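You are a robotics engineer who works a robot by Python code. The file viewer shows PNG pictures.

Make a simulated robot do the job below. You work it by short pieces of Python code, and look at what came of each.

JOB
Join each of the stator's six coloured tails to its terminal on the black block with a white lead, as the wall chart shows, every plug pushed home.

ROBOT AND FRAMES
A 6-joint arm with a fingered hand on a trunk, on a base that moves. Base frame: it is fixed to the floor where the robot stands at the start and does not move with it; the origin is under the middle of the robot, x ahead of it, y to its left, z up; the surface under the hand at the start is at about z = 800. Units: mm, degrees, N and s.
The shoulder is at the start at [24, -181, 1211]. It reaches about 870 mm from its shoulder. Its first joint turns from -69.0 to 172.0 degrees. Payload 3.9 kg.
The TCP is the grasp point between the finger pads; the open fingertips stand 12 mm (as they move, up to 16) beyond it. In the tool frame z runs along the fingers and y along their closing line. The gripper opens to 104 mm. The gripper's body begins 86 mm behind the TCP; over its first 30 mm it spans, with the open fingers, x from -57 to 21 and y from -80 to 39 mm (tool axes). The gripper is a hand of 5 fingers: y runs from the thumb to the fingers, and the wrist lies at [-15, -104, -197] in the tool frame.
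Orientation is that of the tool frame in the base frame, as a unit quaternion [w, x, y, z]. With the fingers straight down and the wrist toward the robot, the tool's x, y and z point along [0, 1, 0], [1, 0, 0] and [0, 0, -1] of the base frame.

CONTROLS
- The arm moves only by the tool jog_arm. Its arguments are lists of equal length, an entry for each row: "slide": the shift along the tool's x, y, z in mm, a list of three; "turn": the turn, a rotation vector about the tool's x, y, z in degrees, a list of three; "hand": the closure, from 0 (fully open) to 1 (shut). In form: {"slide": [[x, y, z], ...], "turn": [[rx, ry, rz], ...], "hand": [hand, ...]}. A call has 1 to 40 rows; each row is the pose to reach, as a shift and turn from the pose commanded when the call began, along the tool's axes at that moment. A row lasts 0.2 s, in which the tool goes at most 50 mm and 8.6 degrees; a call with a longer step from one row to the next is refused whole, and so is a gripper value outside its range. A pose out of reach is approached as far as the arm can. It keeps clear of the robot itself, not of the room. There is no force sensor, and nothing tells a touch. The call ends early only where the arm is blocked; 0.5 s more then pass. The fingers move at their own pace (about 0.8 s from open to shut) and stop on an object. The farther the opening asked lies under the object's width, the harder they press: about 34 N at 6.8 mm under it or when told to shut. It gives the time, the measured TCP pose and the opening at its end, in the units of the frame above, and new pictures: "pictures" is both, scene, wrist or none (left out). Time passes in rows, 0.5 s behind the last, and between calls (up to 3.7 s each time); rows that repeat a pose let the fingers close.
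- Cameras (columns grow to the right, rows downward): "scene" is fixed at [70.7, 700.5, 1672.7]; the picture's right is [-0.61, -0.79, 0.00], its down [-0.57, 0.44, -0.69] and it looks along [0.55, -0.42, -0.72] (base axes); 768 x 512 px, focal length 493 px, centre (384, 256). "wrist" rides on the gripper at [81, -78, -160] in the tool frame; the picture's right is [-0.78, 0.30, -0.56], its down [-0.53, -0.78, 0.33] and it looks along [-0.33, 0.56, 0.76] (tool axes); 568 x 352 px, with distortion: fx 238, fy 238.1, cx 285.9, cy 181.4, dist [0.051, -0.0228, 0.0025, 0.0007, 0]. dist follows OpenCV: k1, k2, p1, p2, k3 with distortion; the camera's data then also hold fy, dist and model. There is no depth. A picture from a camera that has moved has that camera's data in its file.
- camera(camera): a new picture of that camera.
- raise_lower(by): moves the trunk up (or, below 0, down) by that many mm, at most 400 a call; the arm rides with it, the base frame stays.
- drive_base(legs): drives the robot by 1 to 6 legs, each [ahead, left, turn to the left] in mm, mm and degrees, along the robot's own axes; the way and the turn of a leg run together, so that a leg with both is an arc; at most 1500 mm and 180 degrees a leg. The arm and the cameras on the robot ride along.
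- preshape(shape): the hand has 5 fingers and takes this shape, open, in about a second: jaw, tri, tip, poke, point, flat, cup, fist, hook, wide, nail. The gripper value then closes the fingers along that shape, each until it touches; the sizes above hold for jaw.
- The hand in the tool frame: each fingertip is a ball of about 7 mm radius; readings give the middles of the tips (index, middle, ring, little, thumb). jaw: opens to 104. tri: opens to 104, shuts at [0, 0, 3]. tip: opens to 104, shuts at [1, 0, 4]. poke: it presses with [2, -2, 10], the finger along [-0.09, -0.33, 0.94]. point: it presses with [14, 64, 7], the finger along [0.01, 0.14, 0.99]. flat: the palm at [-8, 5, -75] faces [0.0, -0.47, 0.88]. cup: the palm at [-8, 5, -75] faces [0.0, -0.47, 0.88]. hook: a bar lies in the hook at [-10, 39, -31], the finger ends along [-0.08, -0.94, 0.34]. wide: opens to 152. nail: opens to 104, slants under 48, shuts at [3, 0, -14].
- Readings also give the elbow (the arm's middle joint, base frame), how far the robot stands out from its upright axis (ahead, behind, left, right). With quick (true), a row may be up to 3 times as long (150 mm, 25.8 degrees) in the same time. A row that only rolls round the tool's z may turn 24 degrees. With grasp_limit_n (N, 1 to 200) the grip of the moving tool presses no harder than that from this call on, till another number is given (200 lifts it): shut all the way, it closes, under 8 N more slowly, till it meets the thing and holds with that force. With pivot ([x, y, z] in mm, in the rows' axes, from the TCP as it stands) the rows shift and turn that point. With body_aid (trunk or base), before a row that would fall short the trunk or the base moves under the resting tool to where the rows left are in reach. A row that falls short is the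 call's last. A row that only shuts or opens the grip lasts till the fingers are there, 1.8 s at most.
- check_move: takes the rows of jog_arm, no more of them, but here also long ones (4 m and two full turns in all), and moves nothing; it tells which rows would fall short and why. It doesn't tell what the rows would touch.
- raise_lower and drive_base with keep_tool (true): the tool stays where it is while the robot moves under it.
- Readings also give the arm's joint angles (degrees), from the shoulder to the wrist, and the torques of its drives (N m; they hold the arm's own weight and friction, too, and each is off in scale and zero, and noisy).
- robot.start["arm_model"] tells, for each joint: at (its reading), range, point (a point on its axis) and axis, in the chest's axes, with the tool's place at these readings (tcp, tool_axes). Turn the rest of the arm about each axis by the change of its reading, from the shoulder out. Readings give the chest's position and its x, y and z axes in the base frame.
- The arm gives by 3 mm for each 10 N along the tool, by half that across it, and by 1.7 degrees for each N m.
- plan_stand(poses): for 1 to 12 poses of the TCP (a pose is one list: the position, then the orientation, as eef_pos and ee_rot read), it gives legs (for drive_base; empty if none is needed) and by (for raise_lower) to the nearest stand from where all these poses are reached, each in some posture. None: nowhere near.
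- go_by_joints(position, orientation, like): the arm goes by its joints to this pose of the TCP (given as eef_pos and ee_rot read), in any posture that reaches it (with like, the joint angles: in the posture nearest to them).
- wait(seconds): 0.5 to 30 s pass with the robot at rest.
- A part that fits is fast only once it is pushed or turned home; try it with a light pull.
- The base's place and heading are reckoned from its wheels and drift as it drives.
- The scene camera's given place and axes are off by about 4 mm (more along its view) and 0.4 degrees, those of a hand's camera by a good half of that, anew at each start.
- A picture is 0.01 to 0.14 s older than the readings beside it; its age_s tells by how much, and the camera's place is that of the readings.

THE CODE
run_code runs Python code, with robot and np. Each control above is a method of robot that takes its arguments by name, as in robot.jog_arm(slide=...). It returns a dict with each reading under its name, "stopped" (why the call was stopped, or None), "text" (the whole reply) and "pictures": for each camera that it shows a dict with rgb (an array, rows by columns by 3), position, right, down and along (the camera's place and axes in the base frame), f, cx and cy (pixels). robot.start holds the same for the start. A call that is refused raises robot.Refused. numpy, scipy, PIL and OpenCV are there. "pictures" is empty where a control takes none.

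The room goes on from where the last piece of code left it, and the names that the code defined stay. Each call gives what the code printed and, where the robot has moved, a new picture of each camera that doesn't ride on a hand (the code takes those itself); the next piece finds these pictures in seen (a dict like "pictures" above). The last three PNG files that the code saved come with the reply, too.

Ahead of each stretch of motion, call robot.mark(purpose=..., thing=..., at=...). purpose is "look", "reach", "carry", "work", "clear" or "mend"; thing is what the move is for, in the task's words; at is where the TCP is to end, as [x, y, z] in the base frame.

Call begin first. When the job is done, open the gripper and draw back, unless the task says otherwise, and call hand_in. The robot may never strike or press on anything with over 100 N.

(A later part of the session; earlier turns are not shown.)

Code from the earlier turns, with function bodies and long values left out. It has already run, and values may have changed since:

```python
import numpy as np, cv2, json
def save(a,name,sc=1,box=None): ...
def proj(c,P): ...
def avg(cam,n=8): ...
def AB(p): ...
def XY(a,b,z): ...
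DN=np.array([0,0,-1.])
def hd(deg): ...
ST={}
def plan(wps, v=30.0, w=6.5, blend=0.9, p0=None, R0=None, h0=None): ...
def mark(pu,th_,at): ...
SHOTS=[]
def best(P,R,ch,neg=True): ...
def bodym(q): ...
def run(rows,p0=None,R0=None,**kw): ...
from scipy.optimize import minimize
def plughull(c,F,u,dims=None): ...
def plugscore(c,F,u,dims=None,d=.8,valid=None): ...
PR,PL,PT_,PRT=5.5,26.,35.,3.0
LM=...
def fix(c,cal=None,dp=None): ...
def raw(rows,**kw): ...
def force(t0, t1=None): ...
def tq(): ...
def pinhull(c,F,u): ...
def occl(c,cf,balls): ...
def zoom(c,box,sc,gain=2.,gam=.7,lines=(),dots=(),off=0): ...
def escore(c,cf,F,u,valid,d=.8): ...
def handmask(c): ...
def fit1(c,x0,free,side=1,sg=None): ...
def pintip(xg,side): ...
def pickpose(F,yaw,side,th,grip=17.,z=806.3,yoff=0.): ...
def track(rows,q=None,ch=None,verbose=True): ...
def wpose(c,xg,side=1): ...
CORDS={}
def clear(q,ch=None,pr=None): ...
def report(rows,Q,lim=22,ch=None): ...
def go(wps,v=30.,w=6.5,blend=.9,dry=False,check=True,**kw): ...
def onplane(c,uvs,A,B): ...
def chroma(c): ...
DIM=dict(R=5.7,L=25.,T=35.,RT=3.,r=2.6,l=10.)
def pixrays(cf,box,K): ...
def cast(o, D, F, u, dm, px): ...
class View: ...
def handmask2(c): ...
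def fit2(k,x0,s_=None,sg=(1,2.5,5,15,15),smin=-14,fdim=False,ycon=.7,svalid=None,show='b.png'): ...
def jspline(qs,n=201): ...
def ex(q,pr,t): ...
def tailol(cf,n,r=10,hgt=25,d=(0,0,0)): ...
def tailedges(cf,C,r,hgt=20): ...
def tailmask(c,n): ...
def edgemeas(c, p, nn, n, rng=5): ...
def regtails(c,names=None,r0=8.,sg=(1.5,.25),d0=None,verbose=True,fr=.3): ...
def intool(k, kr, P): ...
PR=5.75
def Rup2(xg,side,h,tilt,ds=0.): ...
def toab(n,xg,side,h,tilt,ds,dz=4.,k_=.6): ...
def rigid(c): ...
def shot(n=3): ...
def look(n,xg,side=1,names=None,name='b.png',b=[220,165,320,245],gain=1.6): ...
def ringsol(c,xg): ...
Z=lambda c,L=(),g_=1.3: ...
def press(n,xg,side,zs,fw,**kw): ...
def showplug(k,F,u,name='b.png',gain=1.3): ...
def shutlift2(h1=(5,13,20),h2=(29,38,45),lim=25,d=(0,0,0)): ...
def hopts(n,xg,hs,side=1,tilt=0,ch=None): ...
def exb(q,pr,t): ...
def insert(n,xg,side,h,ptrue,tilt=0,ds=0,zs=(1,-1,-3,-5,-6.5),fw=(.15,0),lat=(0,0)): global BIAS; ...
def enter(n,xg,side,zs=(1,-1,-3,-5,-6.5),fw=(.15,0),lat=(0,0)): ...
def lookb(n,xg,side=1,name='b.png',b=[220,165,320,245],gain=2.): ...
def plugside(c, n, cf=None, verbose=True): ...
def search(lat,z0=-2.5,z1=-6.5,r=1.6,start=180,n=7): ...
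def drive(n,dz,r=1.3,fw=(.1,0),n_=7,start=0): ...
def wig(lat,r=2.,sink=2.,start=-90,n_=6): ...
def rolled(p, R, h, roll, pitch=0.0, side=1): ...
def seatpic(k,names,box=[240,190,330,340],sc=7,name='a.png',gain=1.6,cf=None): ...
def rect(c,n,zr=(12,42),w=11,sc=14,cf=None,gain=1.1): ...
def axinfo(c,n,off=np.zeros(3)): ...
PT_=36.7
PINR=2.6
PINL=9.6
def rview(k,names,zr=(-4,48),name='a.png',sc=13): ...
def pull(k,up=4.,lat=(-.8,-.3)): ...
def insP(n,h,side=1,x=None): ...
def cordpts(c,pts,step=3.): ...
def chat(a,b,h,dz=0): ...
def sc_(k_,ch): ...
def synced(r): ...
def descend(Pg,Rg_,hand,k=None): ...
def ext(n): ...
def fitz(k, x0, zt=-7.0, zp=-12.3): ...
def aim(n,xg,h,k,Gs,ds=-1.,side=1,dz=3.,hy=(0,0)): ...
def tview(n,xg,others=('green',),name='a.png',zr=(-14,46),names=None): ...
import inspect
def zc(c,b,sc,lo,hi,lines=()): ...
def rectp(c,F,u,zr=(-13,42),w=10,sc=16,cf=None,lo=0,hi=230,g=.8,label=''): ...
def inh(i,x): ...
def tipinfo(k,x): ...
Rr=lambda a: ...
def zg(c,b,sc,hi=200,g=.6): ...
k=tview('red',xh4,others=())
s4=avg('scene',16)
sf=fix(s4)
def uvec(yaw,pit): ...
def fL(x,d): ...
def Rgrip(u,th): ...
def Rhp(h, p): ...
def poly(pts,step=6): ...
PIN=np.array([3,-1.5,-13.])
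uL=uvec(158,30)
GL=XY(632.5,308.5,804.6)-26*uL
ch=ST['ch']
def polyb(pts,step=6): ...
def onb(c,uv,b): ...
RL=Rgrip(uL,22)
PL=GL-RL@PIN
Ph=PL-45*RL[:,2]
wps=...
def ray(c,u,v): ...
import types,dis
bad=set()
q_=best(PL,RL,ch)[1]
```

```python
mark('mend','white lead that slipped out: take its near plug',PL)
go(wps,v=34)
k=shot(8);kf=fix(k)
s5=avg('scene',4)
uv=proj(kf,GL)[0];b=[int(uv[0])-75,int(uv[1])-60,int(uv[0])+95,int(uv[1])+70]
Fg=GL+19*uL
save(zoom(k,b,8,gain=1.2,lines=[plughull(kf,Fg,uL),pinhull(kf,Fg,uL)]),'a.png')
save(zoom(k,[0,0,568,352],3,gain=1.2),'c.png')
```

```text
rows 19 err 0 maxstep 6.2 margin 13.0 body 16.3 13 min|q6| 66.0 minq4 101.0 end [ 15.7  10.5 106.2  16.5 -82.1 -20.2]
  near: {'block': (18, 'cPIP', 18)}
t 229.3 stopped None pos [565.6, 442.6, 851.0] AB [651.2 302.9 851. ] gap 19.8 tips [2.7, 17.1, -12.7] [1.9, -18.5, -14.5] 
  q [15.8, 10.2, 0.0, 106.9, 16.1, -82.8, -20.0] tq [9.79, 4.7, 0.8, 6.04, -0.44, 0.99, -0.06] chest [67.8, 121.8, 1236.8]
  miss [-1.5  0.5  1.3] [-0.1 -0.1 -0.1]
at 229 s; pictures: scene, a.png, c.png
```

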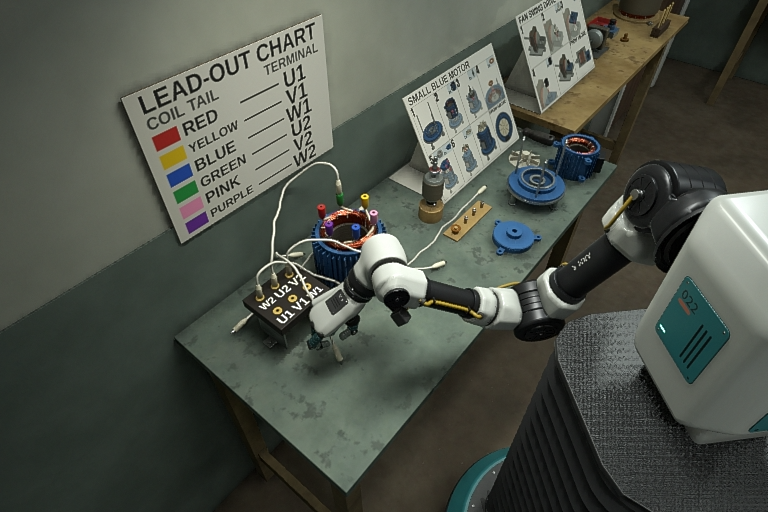

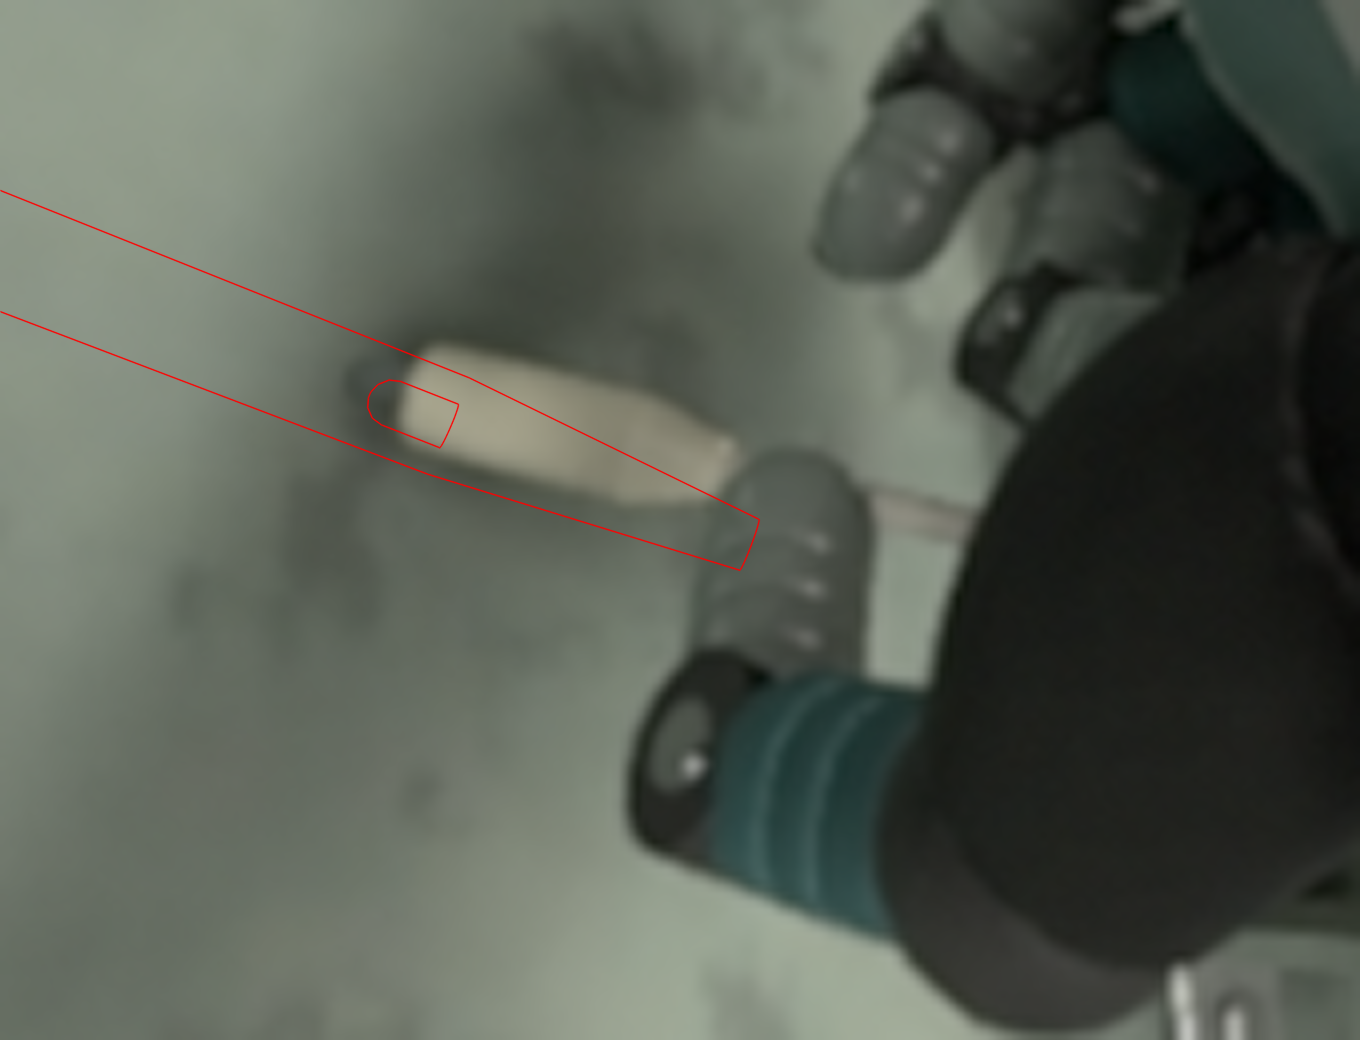

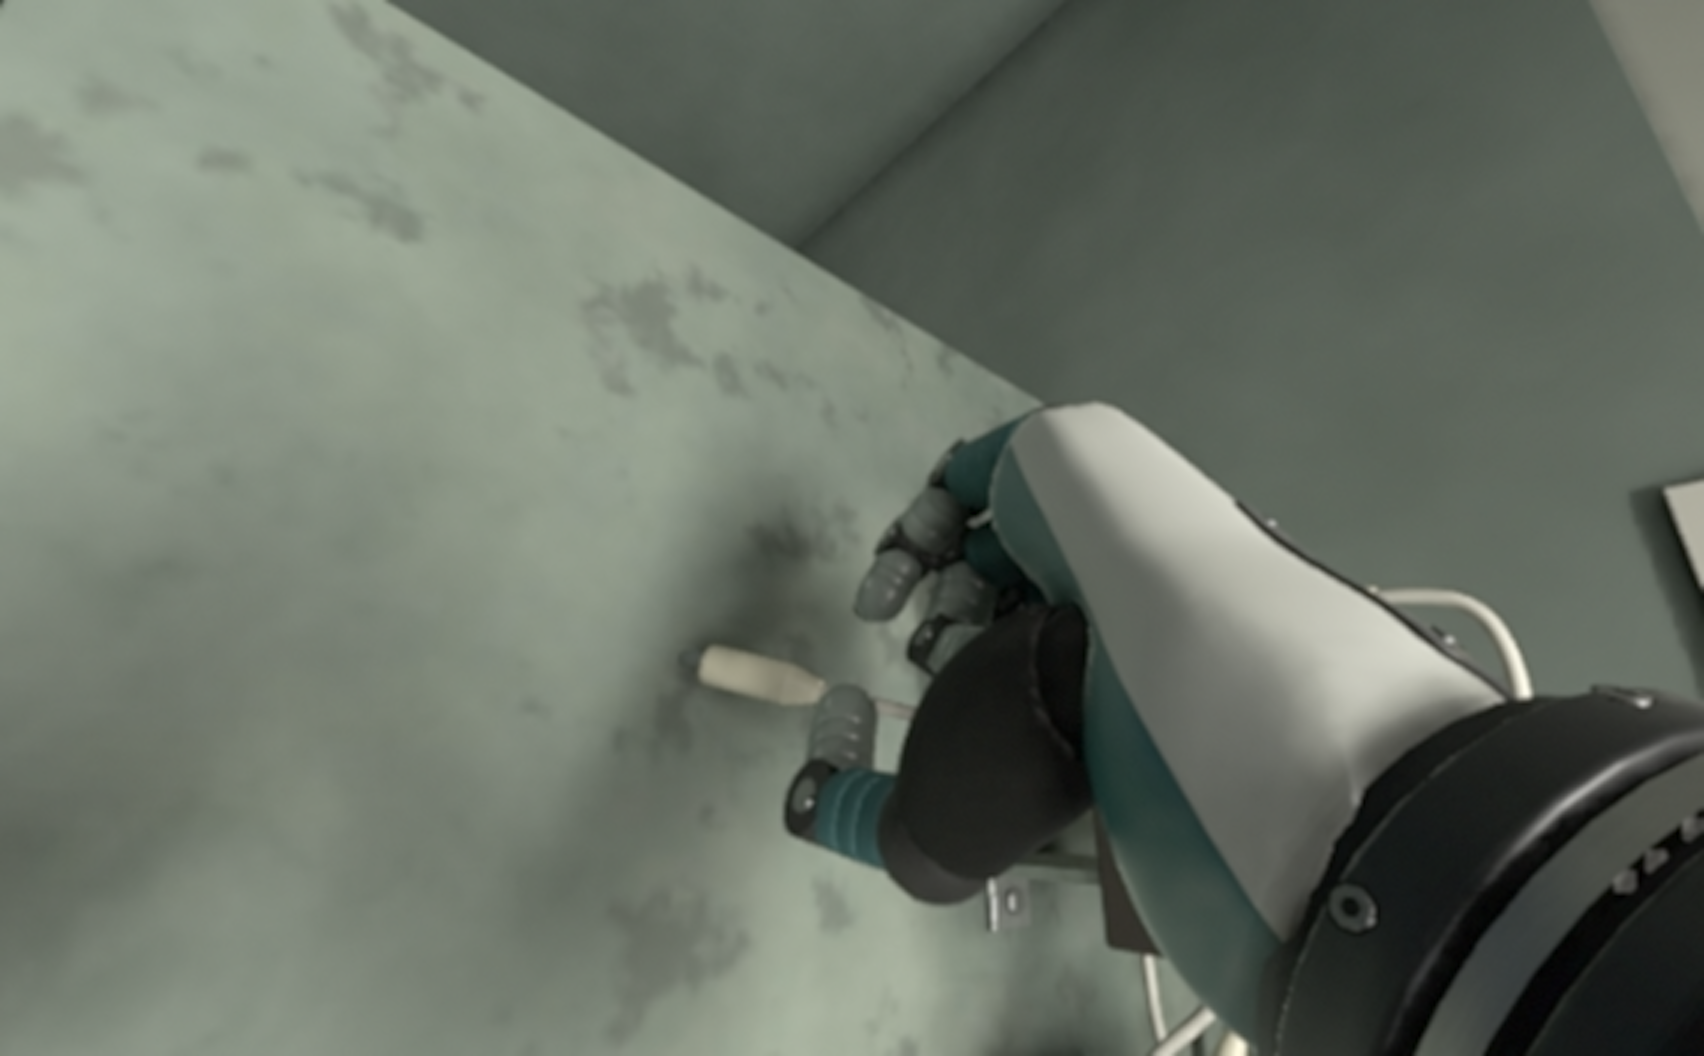

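```python
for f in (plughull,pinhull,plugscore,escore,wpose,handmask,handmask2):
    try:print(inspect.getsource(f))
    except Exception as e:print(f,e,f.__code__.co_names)
print(DIM)
mine={'PL','PIN','GL','RL','uL','Ph','Fg','FL1','T0','T1','Tc','Rr','Rm','R0_','sf','kf','lft','sc','tp','pos','bad','src','poly','b','x','y','d','o','h','n','hs','p','P','R','k','rows','Q','wps','uv','pit','yaw','t1','p0','dl','Gs','Pi','Ri','x0','x1','xr','c','f','i','s2','s3','s4','s5','k2','k3','k4','k5'}
def gl(co):
    s=set(i.argval for i in dis.get_instructions(co) if i.opname=='LOAD_GLOBAL')
    for c_ in co.co_consts:
        if isinstance(c_,types.CodeType):s|=gl(c_)
    return s
for nm_,f_ in list(globals().items()):
    fs=[f_] if isinstance(f_,types.FunctionType) else [v for v in vars(f_).values() if isinstance(v,types.FunctionType)] if isinstance(f_,type) else []
    for g_ in fs:
        if g_.__globals__ is globals() and gl(g_.__code__)&mine:print(nm_,g_.__name__,gl(g_.__code__)&mine)
```

```text
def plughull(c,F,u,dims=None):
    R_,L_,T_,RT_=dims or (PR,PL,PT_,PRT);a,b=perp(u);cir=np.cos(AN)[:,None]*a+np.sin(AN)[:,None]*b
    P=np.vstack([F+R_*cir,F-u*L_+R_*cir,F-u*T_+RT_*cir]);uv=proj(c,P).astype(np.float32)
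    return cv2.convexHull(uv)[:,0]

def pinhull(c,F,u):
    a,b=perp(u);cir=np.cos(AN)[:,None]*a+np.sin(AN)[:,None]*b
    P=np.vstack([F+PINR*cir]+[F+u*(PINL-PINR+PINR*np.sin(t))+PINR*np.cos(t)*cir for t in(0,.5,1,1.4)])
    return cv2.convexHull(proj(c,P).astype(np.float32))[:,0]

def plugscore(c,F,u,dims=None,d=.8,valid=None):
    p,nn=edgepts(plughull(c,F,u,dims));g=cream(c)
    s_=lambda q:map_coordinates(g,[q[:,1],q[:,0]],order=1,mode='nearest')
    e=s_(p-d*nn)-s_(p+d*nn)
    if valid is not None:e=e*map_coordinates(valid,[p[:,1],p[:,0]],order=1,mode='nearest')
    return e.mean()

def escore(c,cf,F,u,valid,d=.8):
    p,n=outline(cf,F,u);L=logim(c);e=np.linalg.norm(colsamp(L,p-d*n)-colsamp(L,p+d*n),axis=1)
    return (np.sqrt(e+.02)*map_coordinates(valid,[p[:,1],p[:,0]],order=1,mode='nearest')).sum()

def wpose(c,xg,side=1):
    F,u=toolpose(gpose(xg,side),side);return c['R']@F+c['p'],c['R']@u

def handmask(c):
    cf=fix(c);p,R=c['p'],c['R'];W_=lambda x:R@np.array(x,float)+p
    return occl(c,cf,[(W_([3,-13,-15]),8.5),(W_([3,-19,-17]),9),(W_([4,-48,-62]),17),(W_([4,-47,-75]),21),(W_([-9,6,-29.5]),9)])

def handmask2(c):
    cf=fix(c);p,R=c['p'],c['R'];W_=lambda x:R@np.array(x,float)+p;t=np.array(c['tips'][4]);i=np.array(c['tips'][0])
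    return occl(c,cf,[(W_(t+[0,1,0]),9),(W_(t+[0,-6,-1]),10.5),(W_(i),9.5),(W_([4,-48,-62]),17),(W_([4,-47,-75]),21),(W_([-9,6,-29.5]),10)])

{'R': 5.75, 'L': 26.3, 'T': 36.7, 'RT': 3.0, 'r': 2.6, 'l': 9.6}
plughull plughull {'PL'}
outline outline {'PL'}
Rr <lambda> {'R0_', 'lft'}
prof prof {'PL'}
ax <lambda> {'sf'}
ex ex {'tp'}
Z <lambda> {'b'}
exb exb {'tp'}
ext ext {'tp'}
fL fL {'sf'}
at 229 s; pictures: none, as the robot has not moved
```

```python
Ppick=PL.copy();PL=26.3;print(PR,PL,PT_,PRT,PINR,PINL)
val=occl(k,kf,[(k['R']@np.array(k['tips'][4])+k['p'],8.5)])
def fL2(x,d):
    u=uvec(x[3],x[4]);F=XY(x[0],x[1],x[2]);return -plugscore(sf,F+XY(x[5],x[6],0),u,d=d)*.6-plugscore(kf,F,u,d=d,valid=val)+.5*((x[5]**2+x[6]**2)/1.)+.5*(((F+7*u)[2]-804.6)/.7)**2
x=np.array([638,308,809.5,165,48,0,0.])
for d in(1.5,.8,.8):x=minimize(fL2,x,args=(d,),method='Nelder-Mead',options=dict(initial_simplex=x+np.vstack([np.zeros(7),np.diag([1.5,1.5,1,5,5.,1,1])*d]),xatol=.03,fatol=.01,maxfev=3000)).x
print(x,fL2(x,.8));uL=uvec(x[3],x[4]);FL1=XY(*x[:3])
uv=proj(kf,FL1)[0];b=[int(uv[0])-25,int(uv[1])-35,int(uv[0])+75,int(uv[1])+45]
uv2=proj(sf,FL1)[0];b2=[int(uv2[0])-15,int(uv2[1])-30,int(uv2[0])+15,int(uv2[1])+10]
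save(np.hstack([zoom(k,b,10,gain=1.2,lines=[plughull(kf,FL1,uL),pinhull(kf,FL1,uL)]),zoom(s4,b2,20,gain=1.2,lines=[plughull(sf,FL1,uL),pinhull(sf,FL1,uL)])]),'a.png')
```

```text
5.75 26.3 36.7 3.0 2.6 9.6
[633.9 309.  809.5 159.9  46.7   0.3  -0.3] -81.3474188137639
at 229 s; pictures: a.png
```

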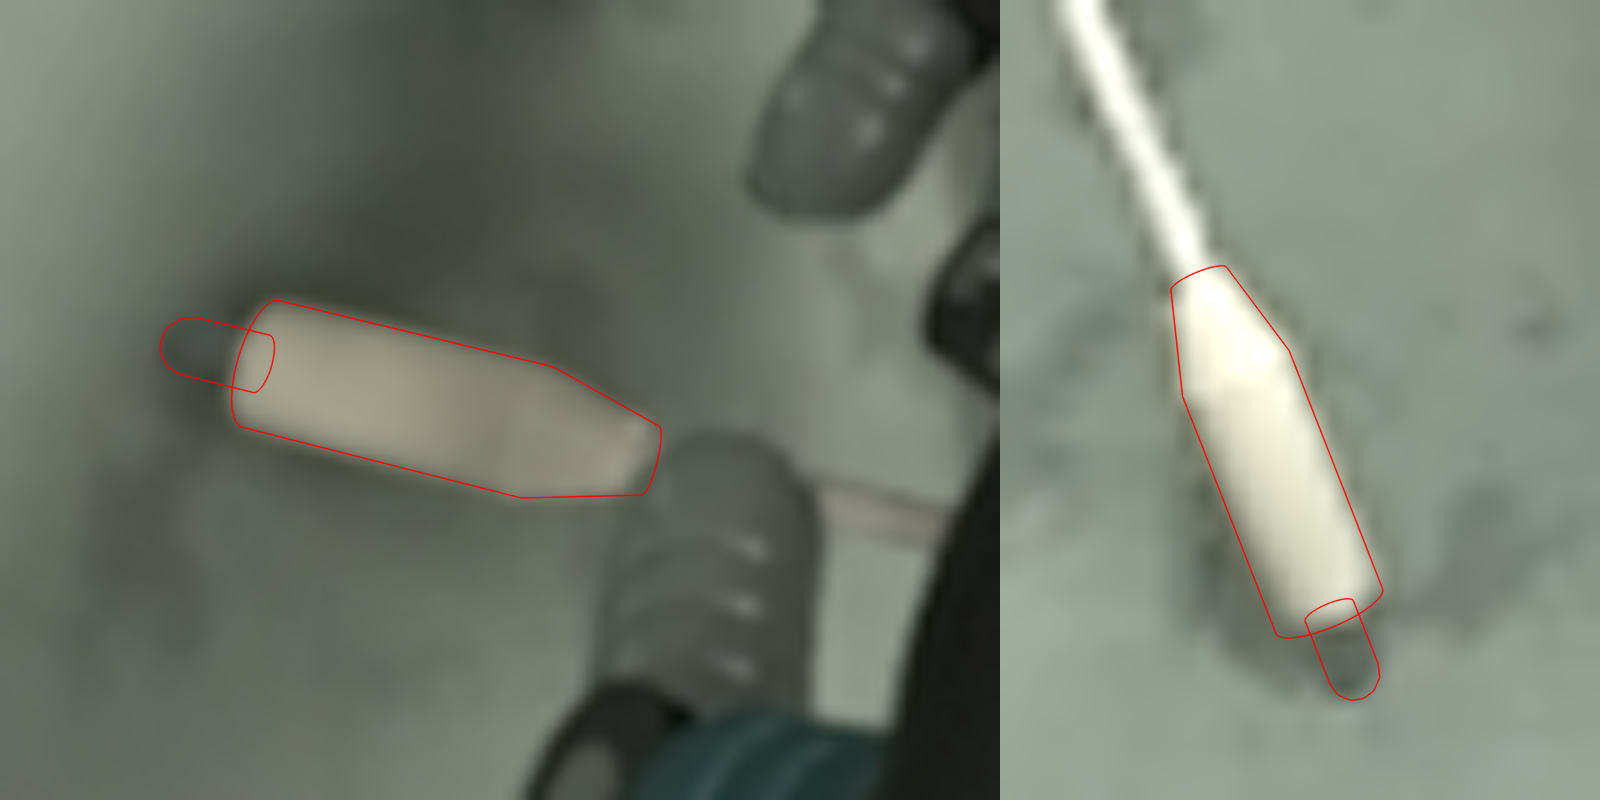

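```python
PINCH=np.array([3,-.7,-14.5])
Rg_=Rgrip(uL,20);Pg=FL1-19*uL-Rg_@PINCH;off=(k['p']-k['cp'])
rows,Q=go([(Pg-off-14*Rg_[:,2],Rg_,.8,12),(Pg-off,None,.8,6)],w=5,dry=True)
mark('mend','white lead that slipped out: take its near plug',Pg)
t0=tq();run(rows,ST['cp'],ST['cR']);print(force(t0))
k=shot(8);kf=fix(k)
Ft=k['R'].T@(FL1-k['p']);ut=k['R'].T@uL;print('axis at x=3',Ft+ut*(3-Ft[0])/ut[0],'grip',(Ft[0]-3)/ut[0],'pitch',np.degrees(np.arcsin(ut[2])),'skew',np.degrees(np.arcsin(ut[1])))
save(zoom(k,[215,160,335,260],10,gain=1.3,lines=[plughull(kf,FL1,uL),pinhull(kf,FL1,uL)]),'a.png')
```

```text
rows 9 err 0 maxstep 6.0 margin 22.0 body 4.2 5 min|q6| 66.0 minq4 102.0 end [ 10.    0.3 102.   -5.4 -65.8 -32.5]
  near: {'block': (18, 'cPIP', 0), 'bench': (11, 'itip', 8), 'cord L1': (21, 'cDIP', 8)}
t 231.1 stopped None pos [569.4, 443.4, 811.1] AB [655.1 302.8 811.1] gap 19.8 tips [2.7, 17.1, -12.7] [1.9, -18.5, -14.5] 
  q [9.7, -0.4, 0.0, 102.7, -5.9, -65.9, -32.9] tq [8.59, 2.69, 0.68, 6.94, -0.66, 1.05, 0.03] chest [67.3, 121.9, 1236.8]
  miss [-1.7  1.8  1. ] [ 0.1 -0.   0.2]
[ 3.1  1.  -2.7]
axis at x=3 [  3.   -0.3 -14.7] grip 18.18897034948779 pitch 19.925914557809936 skew 0.06752350668248186
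at 231 s; pictures: scene, a.png
```

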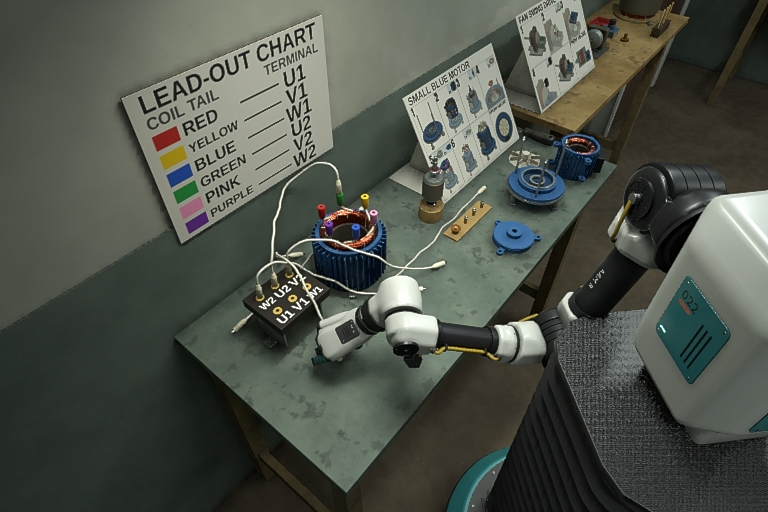

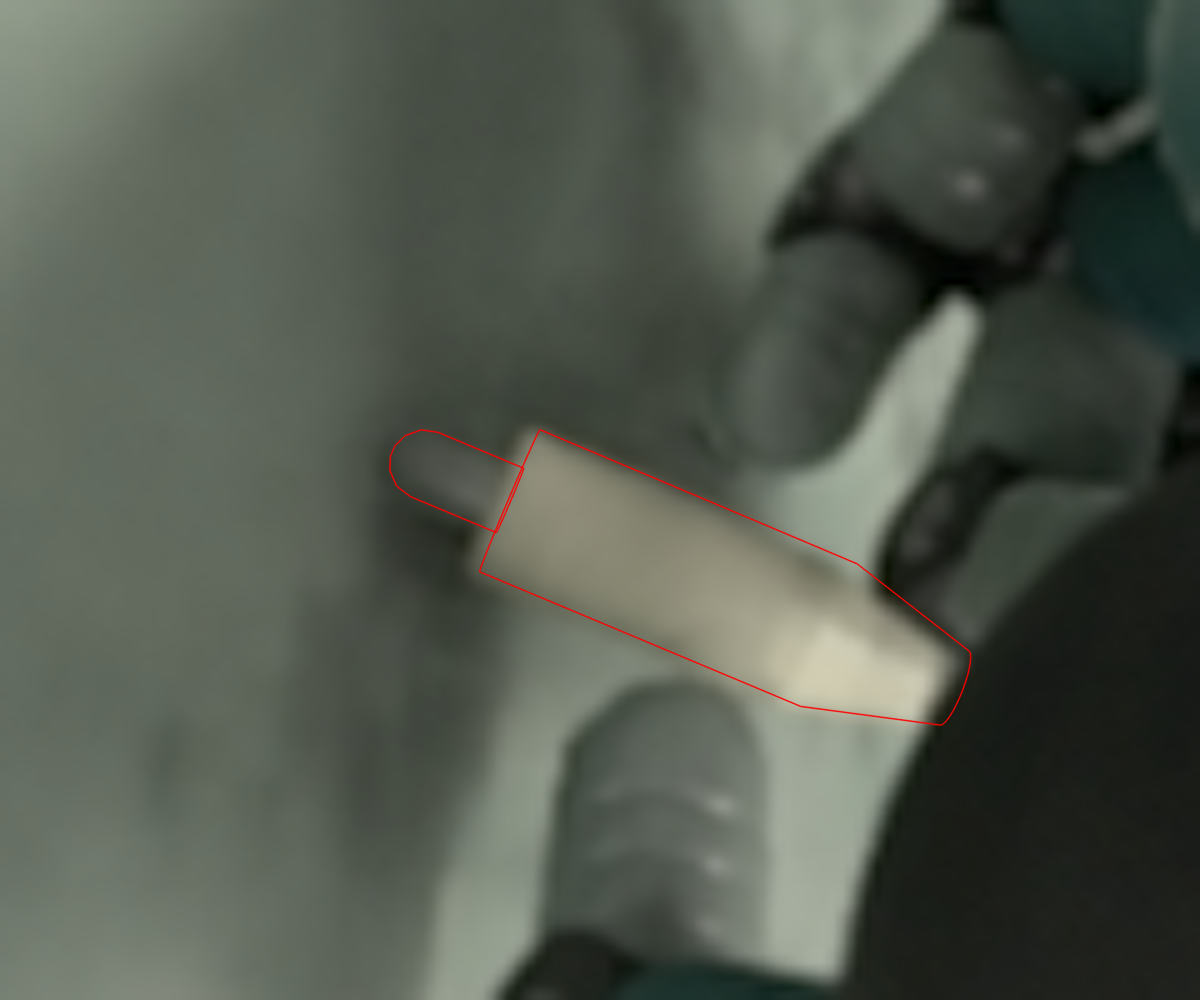

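```python
for pos in((700,280,1320),(670,280,1300),(640,280,1300),(640,230,1300),(600,280,1200),(600,280,1100),(600,290,1000),(620,300,900)):
    print(pos,[(h,p,best(XY(*pos),Rhp(h,p),ch)[0]) for h in(-25,-10,10) for p in(5,20,35,50)])
```

```text
(700, 280, 1320) [(-25, 5, 6), (-25, 20, 10), (-25, 35, 5), (-25, 50, -6), (-10, 5, 13), (-10, 20, 11), (-10, 35, -1), (-10, 50, -11), (10, 5, 10), (10, 20, 6), (10, 35, -3), (10, 50, -11)]
(670, 280, 1300) [(-25, 5, -4), (-25, 20, 3), (-25, 35, 5), (-25, 50, -8), (-10, 5, 5), (-10, 20, 11), (-10, 35, -3), (-10, 50, -14), (10, 5, 5), (10, 20, 3), (10, 35, -7), (10, 50, -14)]
(640, 280, 1300) [(-25, 5, -17), (-25, 20, -3), (-25, 35, 4), (-25, 50, -10), (-10, 5, -7), (-10, 20, 3), (-10, 35, -5), (-10, 50, -17), (10, 5, 2), (10, 20, -2), (10, 35, -13), (10, 50, -19)]
(640, 230, 1300) [(-25, 5, -9), (-25, 20, 3), (-25, 35, -3), (-25, 50, -17), (-10, 5, 5), (-10, 20, 1), (-10, 35, -14), (-10, 50, -25), (10, 5, -5), (10, 20, 0), (10, 35, -8), (10, 50, -13)]
(600, 280, 1200) [(-25, 5, -59), (-25, 20, -41), (-25, 35, -18), (-25, 50, -1), (-10, 5, -53), (-10, 20, -31), (-10, 35, -6), (-10, 50, -12), (10, 5, -12), (10, 20, -2), (10, 35, -9), (10, 50, -17)]
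(600, 280, 1100) [(-25, 5, -58), (-25, 20, -53), (-25, 35, -34), (-25, 50, -11), (-10, 5, -60), (-10, 20, -46), (-10, 35, -23), (-10, 50, 0), (10, 5, -22), (10, 20, -9), (10, 35, 0), (10, 50, -1)]
(600, 290, 1000) [(-25, 5, -41), (-25, 20, -48), (-25, 35, -40), (-25, 50, -23), (-10, 5, -50), (-10, 20, -47), (-10, 35, -32), (-10, 50, -11), (10, 5, -26), (10, 20, -19), (10, 35, -4), (10, 50, 7)]
(620, 300, 900) [(-25, 5, -21), (-25, 20, -28), (-25, 35, -28), (-25, 50, -18), (-10, 5, -16), (-10, 20, -29), (-10, 35, -23), (-10, 50, -9), (10, 5, -15), (10, 20, -12), (10, 35, -2), (10, 50, 11)]
at 231 s; pictures: none, as the robot has not moved
```

```python
for td in((545,165),(560,120),(580,220),(600,300),(620,380)):
    o=[]
    for h in(10,30,50,70,90):
        for p in(25,45,65):
            P=XY(td[0],td[1],0)-85*hd(h);z=1095+(p-20)*1.6
            s=min(best(P+[0,0,z+dz],Rhp(h,p),ch)[0] for dz in(0,60));o.append((s,h,p))
    print(td,sorted(o)[::-1][:5])
for a_,b_,u in((545,165,-140),(580,220,-150),(600,300,130),(620,380,130),(600,300,180),(620,380,150)):
    P,R=pickpose(XY(a_,b_,808),u,1,18,19);print(a_,b_,u,best(P,R,ch))
```

```text
(545, 165) [(-99, 90, 65), (-99, 90, 45), (-99, 90, 25), (-99, 70, 65), (-99, 70, 45)]
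(560, 120) [(-99, 90, 65), (-99, 90, 45), (-99, 90, 25), (-99, 70, 65), (-99, 70, 45)]
(580, 220) [(-14, 10, 65), (-44, 10, 45), (-46, 10, 25), (-99, 90, 65), (-99, 90, 45)]
(600, 300) [(-2, 30, 65), (-13, 30, 45), (-19, 30, 25), (-20, 10, 45), (-40, 10, 65)]
(620, 380) [(19, 70, 45), (6, 50, 45), (-1, 50, 25), (-7, 30, 25), (-8, 50, 65)]
545 165 -140 (4, array([  13.7,   30. ,   93.9,   72.5, -110.5,  -62.4]))
580 220 -150 (8, array([  23. ,   25. ,   82.6,   65.8, -106.8,  -59.3]))
600 300 130 (23, array([  3. ,  14.8, 107.6,  23.4, -68.1,  16.6]))
620 380 130 (16, array([ 16.2,   4.6,  93.3,  15.5, -68.3,  12. ]))
600 300 180 (26, array([ 22.3,  20.8,  84.9,  57.1, -88.2, -35. ]))
620 380 150 (27, array([ 22.3,   9.9,  86.2,  33.5, -73.5,  -8.5]))
at 231 s; pictures: none, as the robot has not moved
```

```python
p1=ST['cp'].copy();R1=ST['cR'].copy()
wA=[(XY(662,305,905),Rhp(2,58),1.),(XY(680,305,1050),Rhp(18,46),1.),(XY(700,305,1200),Rhp(25,30),1.),(XY(712,305,1320),Rhp(25,18),1.)]
rows=plan(wA,v=30,w=5,p0=p1+[0,0,28],R0=R1,h0=1.);Q,ok=track(rows);report(rows,Q,lim=35);print([round(bodym(q)) for q in Q],Q[:,4].round(),Q[:,2].round())
assert ok
raw([(p1,None,1.)],grasp_limit_n=5);k0=shot(3)
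raw([(p1+[0,0,z],None,1.) for z in(5,13,21,28)],grasp_limit_n=14);k1=shot(6)
b=np.array([232,165,312,240]);save(np.hstack([zg(c,b,8) for c in(k,k0,k1)]),'a.png')
```

```text
rows 22 err 0 maxstep 5.1 margin 16.0 body 5.6 0 min|q6| 71.0 minq4 106.0 end [ 55.3  32.6 123.5  46.1 -91.8 -64.7]
  near: {'block': (32, 'cPIP', 0)}
[6, 6, 8, 10, 13, 15, 18, 21, 25, 29, 33, 37, 40, 43, 46, 48, 50, 51, 52, 52, 52, 52] [-71. -72. -74. -76. -78. -80. -82. -84. -86. -87. -88. -88. -87. -87. -87. -86. -87. -88. -90. -91. -92. -92.] [106. 107. 110. 112. 114. 116. 118. 121. 123. 125. 126. 127. 128. 128. 128. 128. 127. 127. 126. 125. 124. 123.]
t 232.5 stopped None pos [570.3, 442.5, 810.5] AB [655.8 301.7 810.5] gap 7.9 tips [4.4, 10.8, -14.1] [3.7, -13.7, -16.8] 
  q [9.7, -0.2, 0.0, 102.5, -5.7, -65.8, -32.8] tq [8.88, 1.92, 0.47, 7.01, -0.65, 0.94, 0.03] chest [68.5, 121.8, 1237.5]
  miss [-0.8  0.9  0.4] [ 0.1 -0.   0.2]
t 233.7 stopped None pos [569.6, 442.9, 838.0] AB [655.2 302.3 838. ] gap 5.4 tips [4.0, 8.6, -13.4] [3.2, -12.2, -16.1] 
  q [11.2, -0.4, 0.0, 106.3, -5.6, -71.0, -33.4] tq [9.75, 1.7, 0.53, 6.99, -0.71, 0.9, -0.07] chest [68.5, 121.8, 1237.5]
  miss [-1.5  1.3 -0.1] [ 0.1 -0.   0.2]
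at 234 s; pictures: scene, a.png
```

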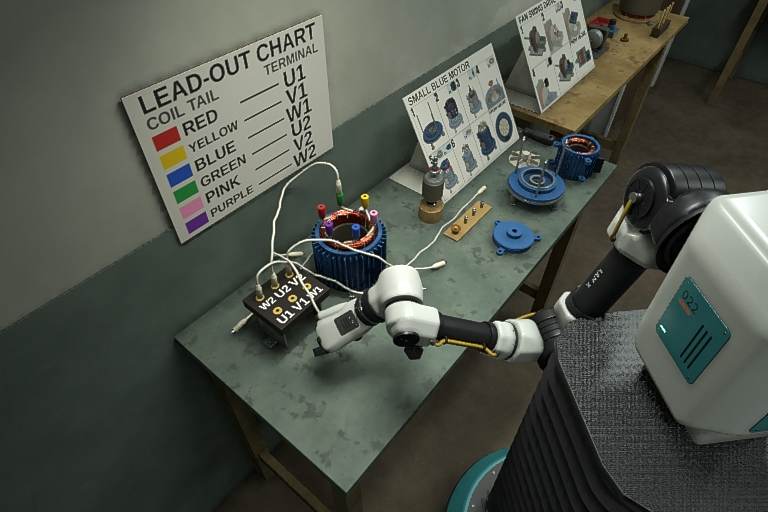

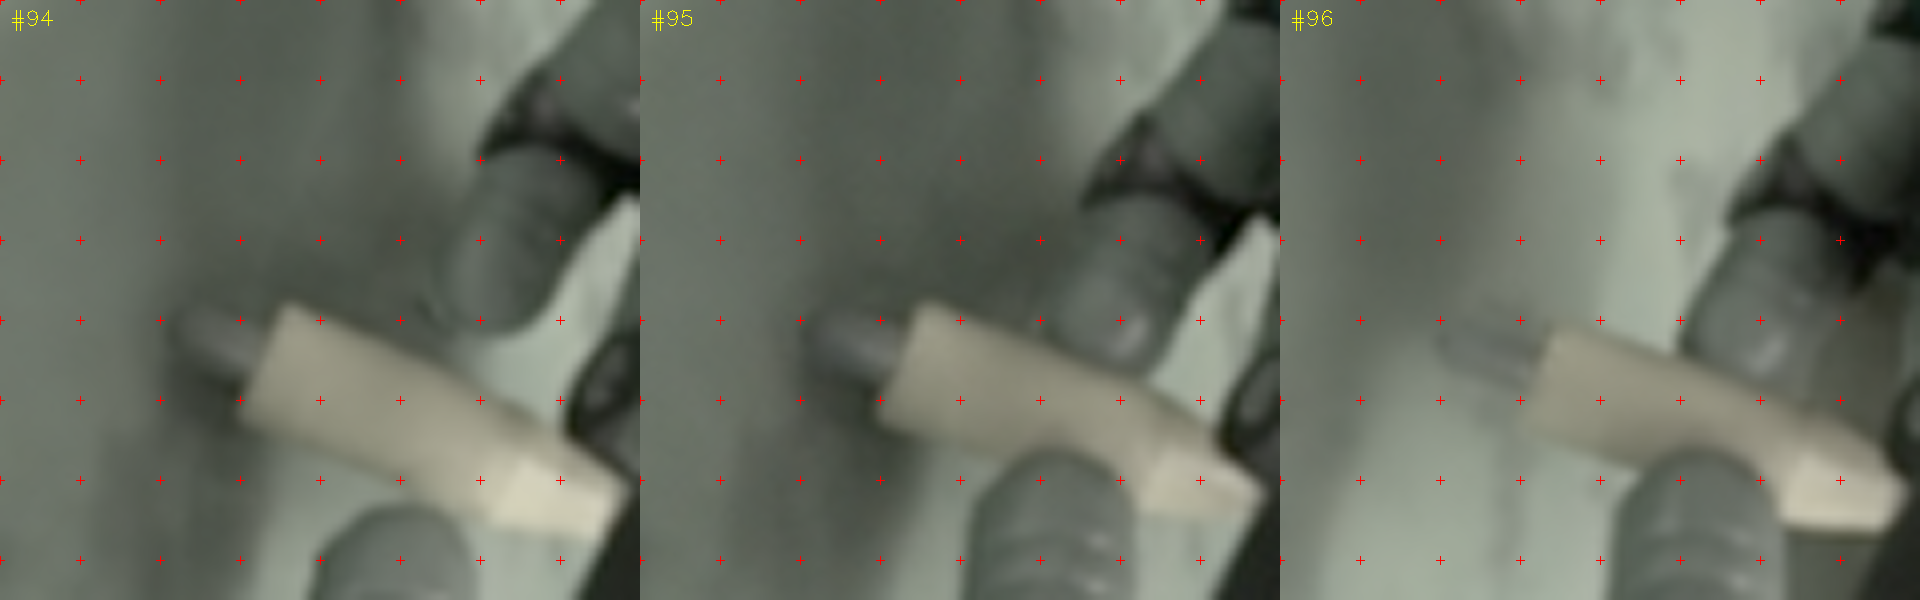

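```python
mark('mend','white lead that slipped out: lift it clear of the block',wA[-1][0])
run(rows,ST['cp'],ST['cR'],grasp_limit_n=16)
k=shot(8);s5=avg('scene',8)
save(np.hstack([zg(c,b,8) for c in(k1,k)]),'a.png')
save(zoom(s5,[180,40,480,380],4,gain=1.1),'b.png')
save(zoom(k,[0,0,568,352],2,gain=1.2),'c.png')
```

```text
t 238.5 stopped None pos [623.7, 458.5, 1319.5] AB [ 711.4  305.2 1319.5] gap 5.0 tips [4.2, 8.4, -14.7] [3.2, -12.2, -16.1] 
  q [55.7, 32.4, 0.0, 124.2, 46.3, -92.7, -64.1] tq [12.08, 5.81, 0.5, 1.95, -0.36, 1.41, 0.01] chest [69.2, 120.9, 1237.9]
  miss [-0.6  0.1 -0.5] [-0.2  0.3  0.3]
at 239 s; pictures: scene, a.png, b.png, c.png
```

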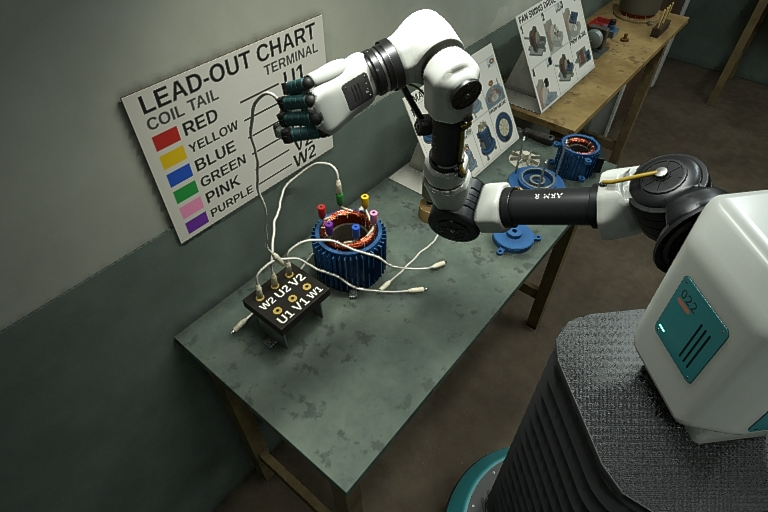

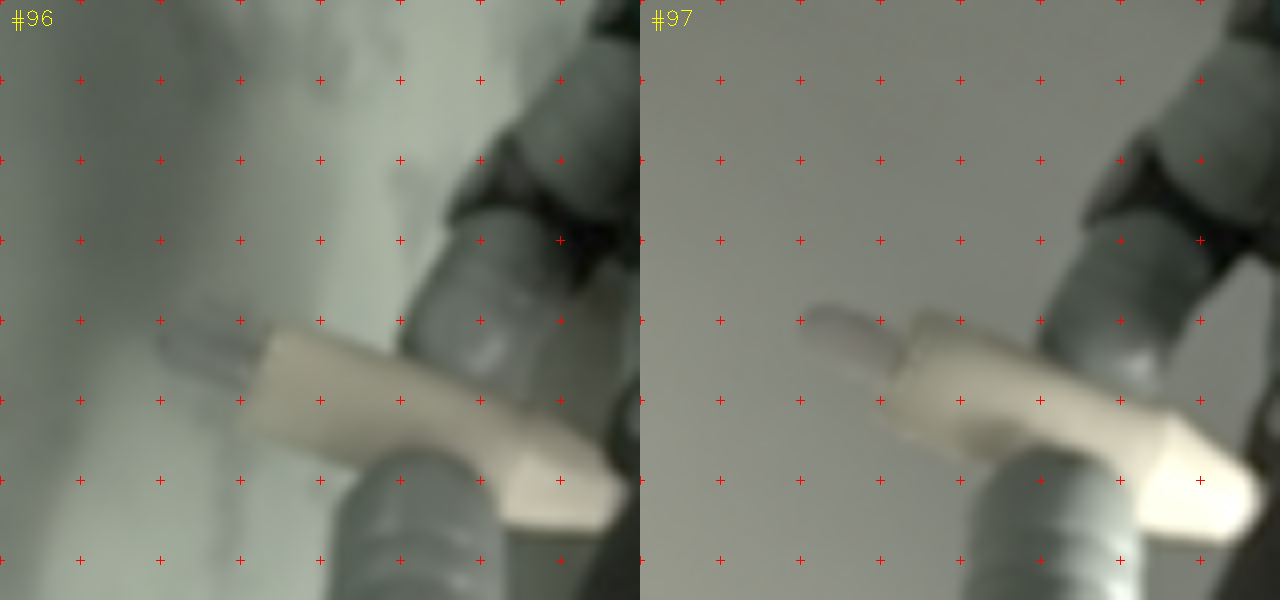

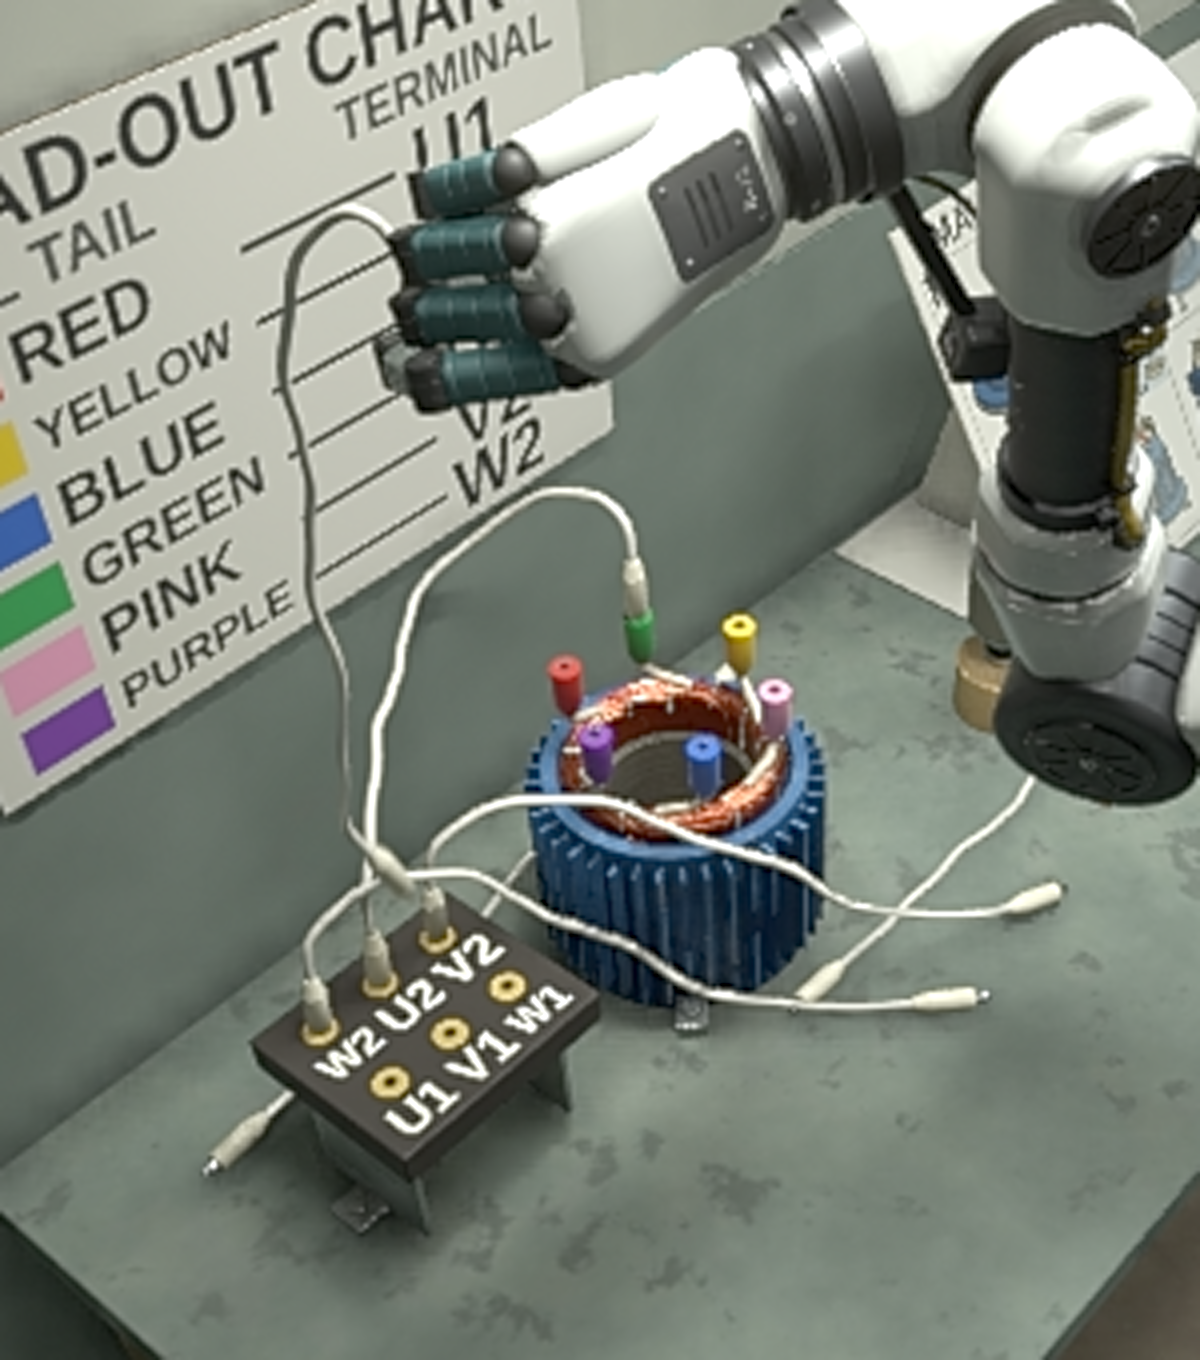

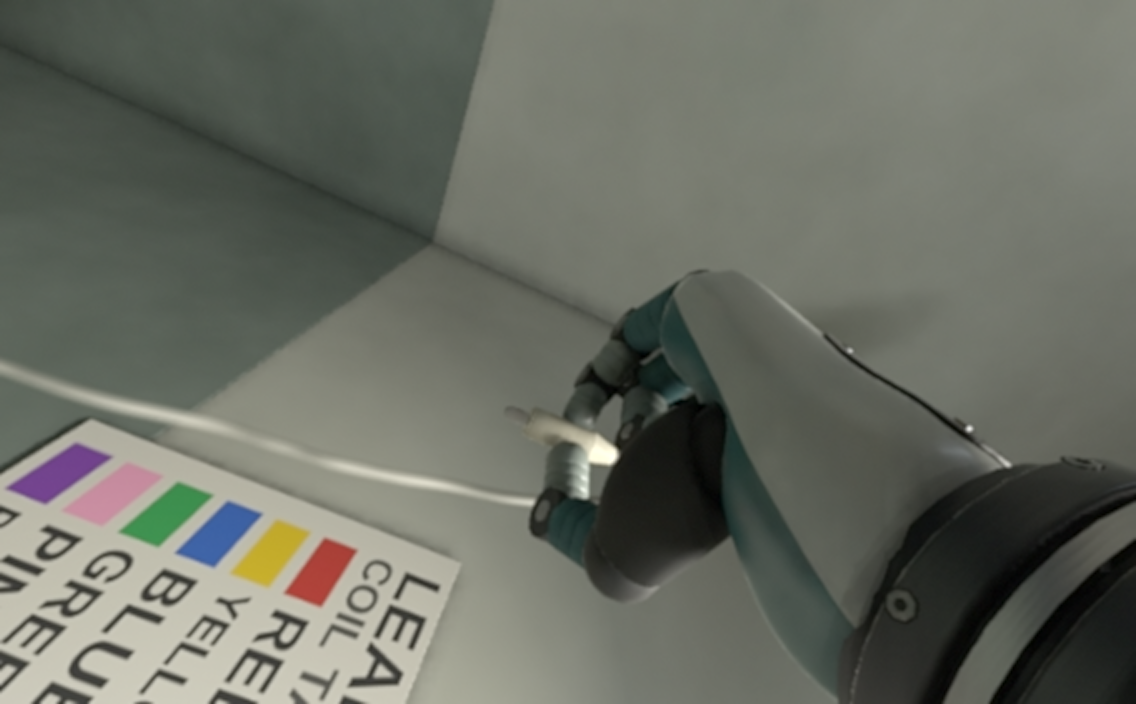

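```python
wB=[(XY(665,315,1322),Rhp(42,20),1.),(XY(615,315,1275),Rhp(64,36),1.),(XY(603,310,1205),Rhp(68,43),1.,18)]
rowsB,Q=go(wB,v=24,w=5,dry=True);print([round(bodym(q)) for q in Q],Q[:,4].round(),Q[:,2].round())
xL,sc=fit1(k,[-1.2,-14.5,19,12,-2],[0,2,4],sg=np.array([1.5,3,3,12,10]));print(xL)
y=fit2(k,xL,sg=(1.5,2.,5,30,15),show='b.png')
tp=pintip(xL,1);Rh=Rhp(-30,38);Phv=LM['red']+[0,0,14]-Rh@tp
wC=[(XY(635,300,1150),Rhp(45,44),1.),(XY(720,235,1110),Rhp(8,42),1.),(XY(800,160,1075),Rhp(-22,39),1.),(Phv,Rh,1.,16)]
rowsC=plan(wC,v=30,w=6,p0=wB[-1][0],R0=wB[-1][1],h0=1.);Q2,ok=track(rowsC,Q[-1]);CORDS.pop('L1',None);report(rowsC,Q2,lim=35);print([round(bodym(q)) for q in Q2],Q2[:,4].round(),Q2[:,2].round())
```

```text
rows 16 err 0 maxstep 7.4 margin 19.0 body 51.8 0 min|q6| 84.0 minq4 116.0 end [ 49.2  46.1 116.8 101.9 -95.8 -73.9]
  near: {}
[52, 54, 57, 60, 62, 64, 65, 65, 65, 65, 64, 64, 63, 63, 62, 62] [-92. -91. -88. -86. -84. -85. -86. -88. -90. -93. -95. -95. -95. -96. -96. -96.] [124. 124. 125. 125. 124. 123. 122. 120. 118. 117. 116. 116. 116. 117. 117. 117.]
[ -1.4 -14.5  19.8  12.   -1.5]
fit [-1.81, -11.48, 18.51, 9.44, 2.21, -0.0, -0.0, -0.0, 5.75, 9.6, 2.6] sd [0.6, 1.3, 0.6, 4.2, 2.2] cost 54.8 tip [30.7 -0.7 -6.9]
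rows 24 err 0 maxstep 6.8 margin 13.0 body 46.3 23 min|q6| 68.0 minq4 102.0 end [ 18.2  41.7 102.4   6.1 -67.7 -24.4]
  near: {'plug green': (7, 'tIP', 23), 'cord G': (10, 'tIP', 23), 'red': (35, 'itip', 23), 'green': (34, 'tIP', 23)}
[62, 63, 63, 62, 61, 61, 62, 62, 62, 60, 58, 55, 54, 52, 50, 48, 47, 47, 47, 47, 47, 46, 46, 46] [-96. -93. -89. -85. -83. -80. -76. -74. -73. -74. -76. -77. -78. -79. -80. -81. -80. -78. -76. -73. -71. -69. -68. -68.] [117. 119. 122. 125. 127. 129. 130. 131. 131. 131. 131. 130. 128. 126. 124. 121. 118. 115. 113. 110. 107. 105. 103. 102.]
at 242 s; pictures: scene, b.png
```

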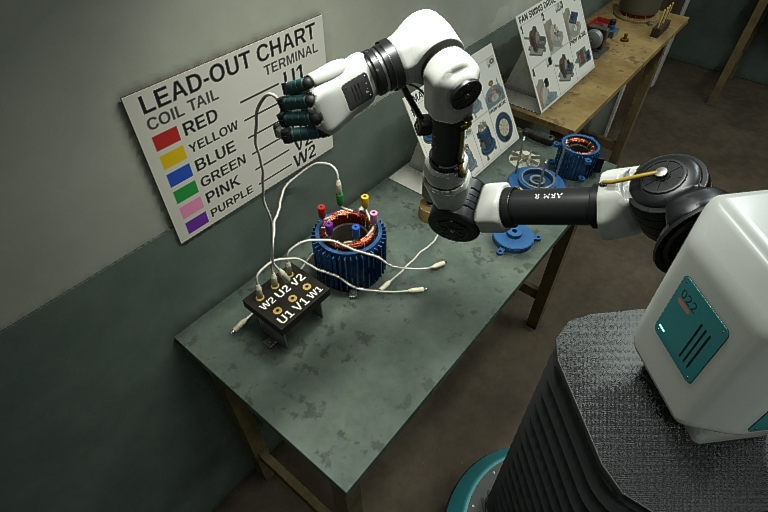

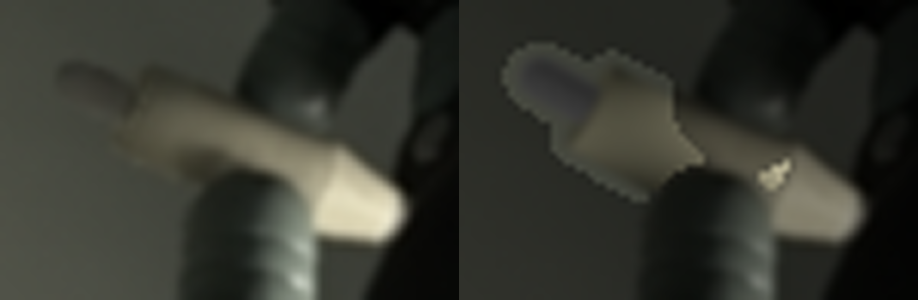

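```python
mark('mend','white lead that slipped out: set its far plug on the free bench',wB[-1][0])
run(rowsB,ST['cp'],ST['cR'])
k=shot(4);s5=avg('scene',4)
save(np.hstack([zg(c,b,8) for c in(SHOTS[97],k)]),'a.png')
save(zoom(s5,[180,80,480,420],4,gain=1.1),'b.png')
save(zoom(k,[0,0,568,352],2,gain=1.2),'c.png')
```

```text
t 245.9 stopped None pos [515.5, 440.5, 1205.1] AB [ 601.9  312.2 1205.1] gap 5.2 tips [4.2, 8.4, -14.7] [3.2, -12.2, -16.1] 
  q [49.7, 45.6, 0.0, 117.4, 101.9, -96.4, -72.9] tq [11.83, 7.18, 0.34, 1.53, -0.08, 1.02, 0.06] chest [69.4, 120.5, 1237.9]
  miss [-1.5  1.9  0.1] [-0.3  0.1  0.1]
at 246 s; pictures: scene, a.png, b.png, c.png
```

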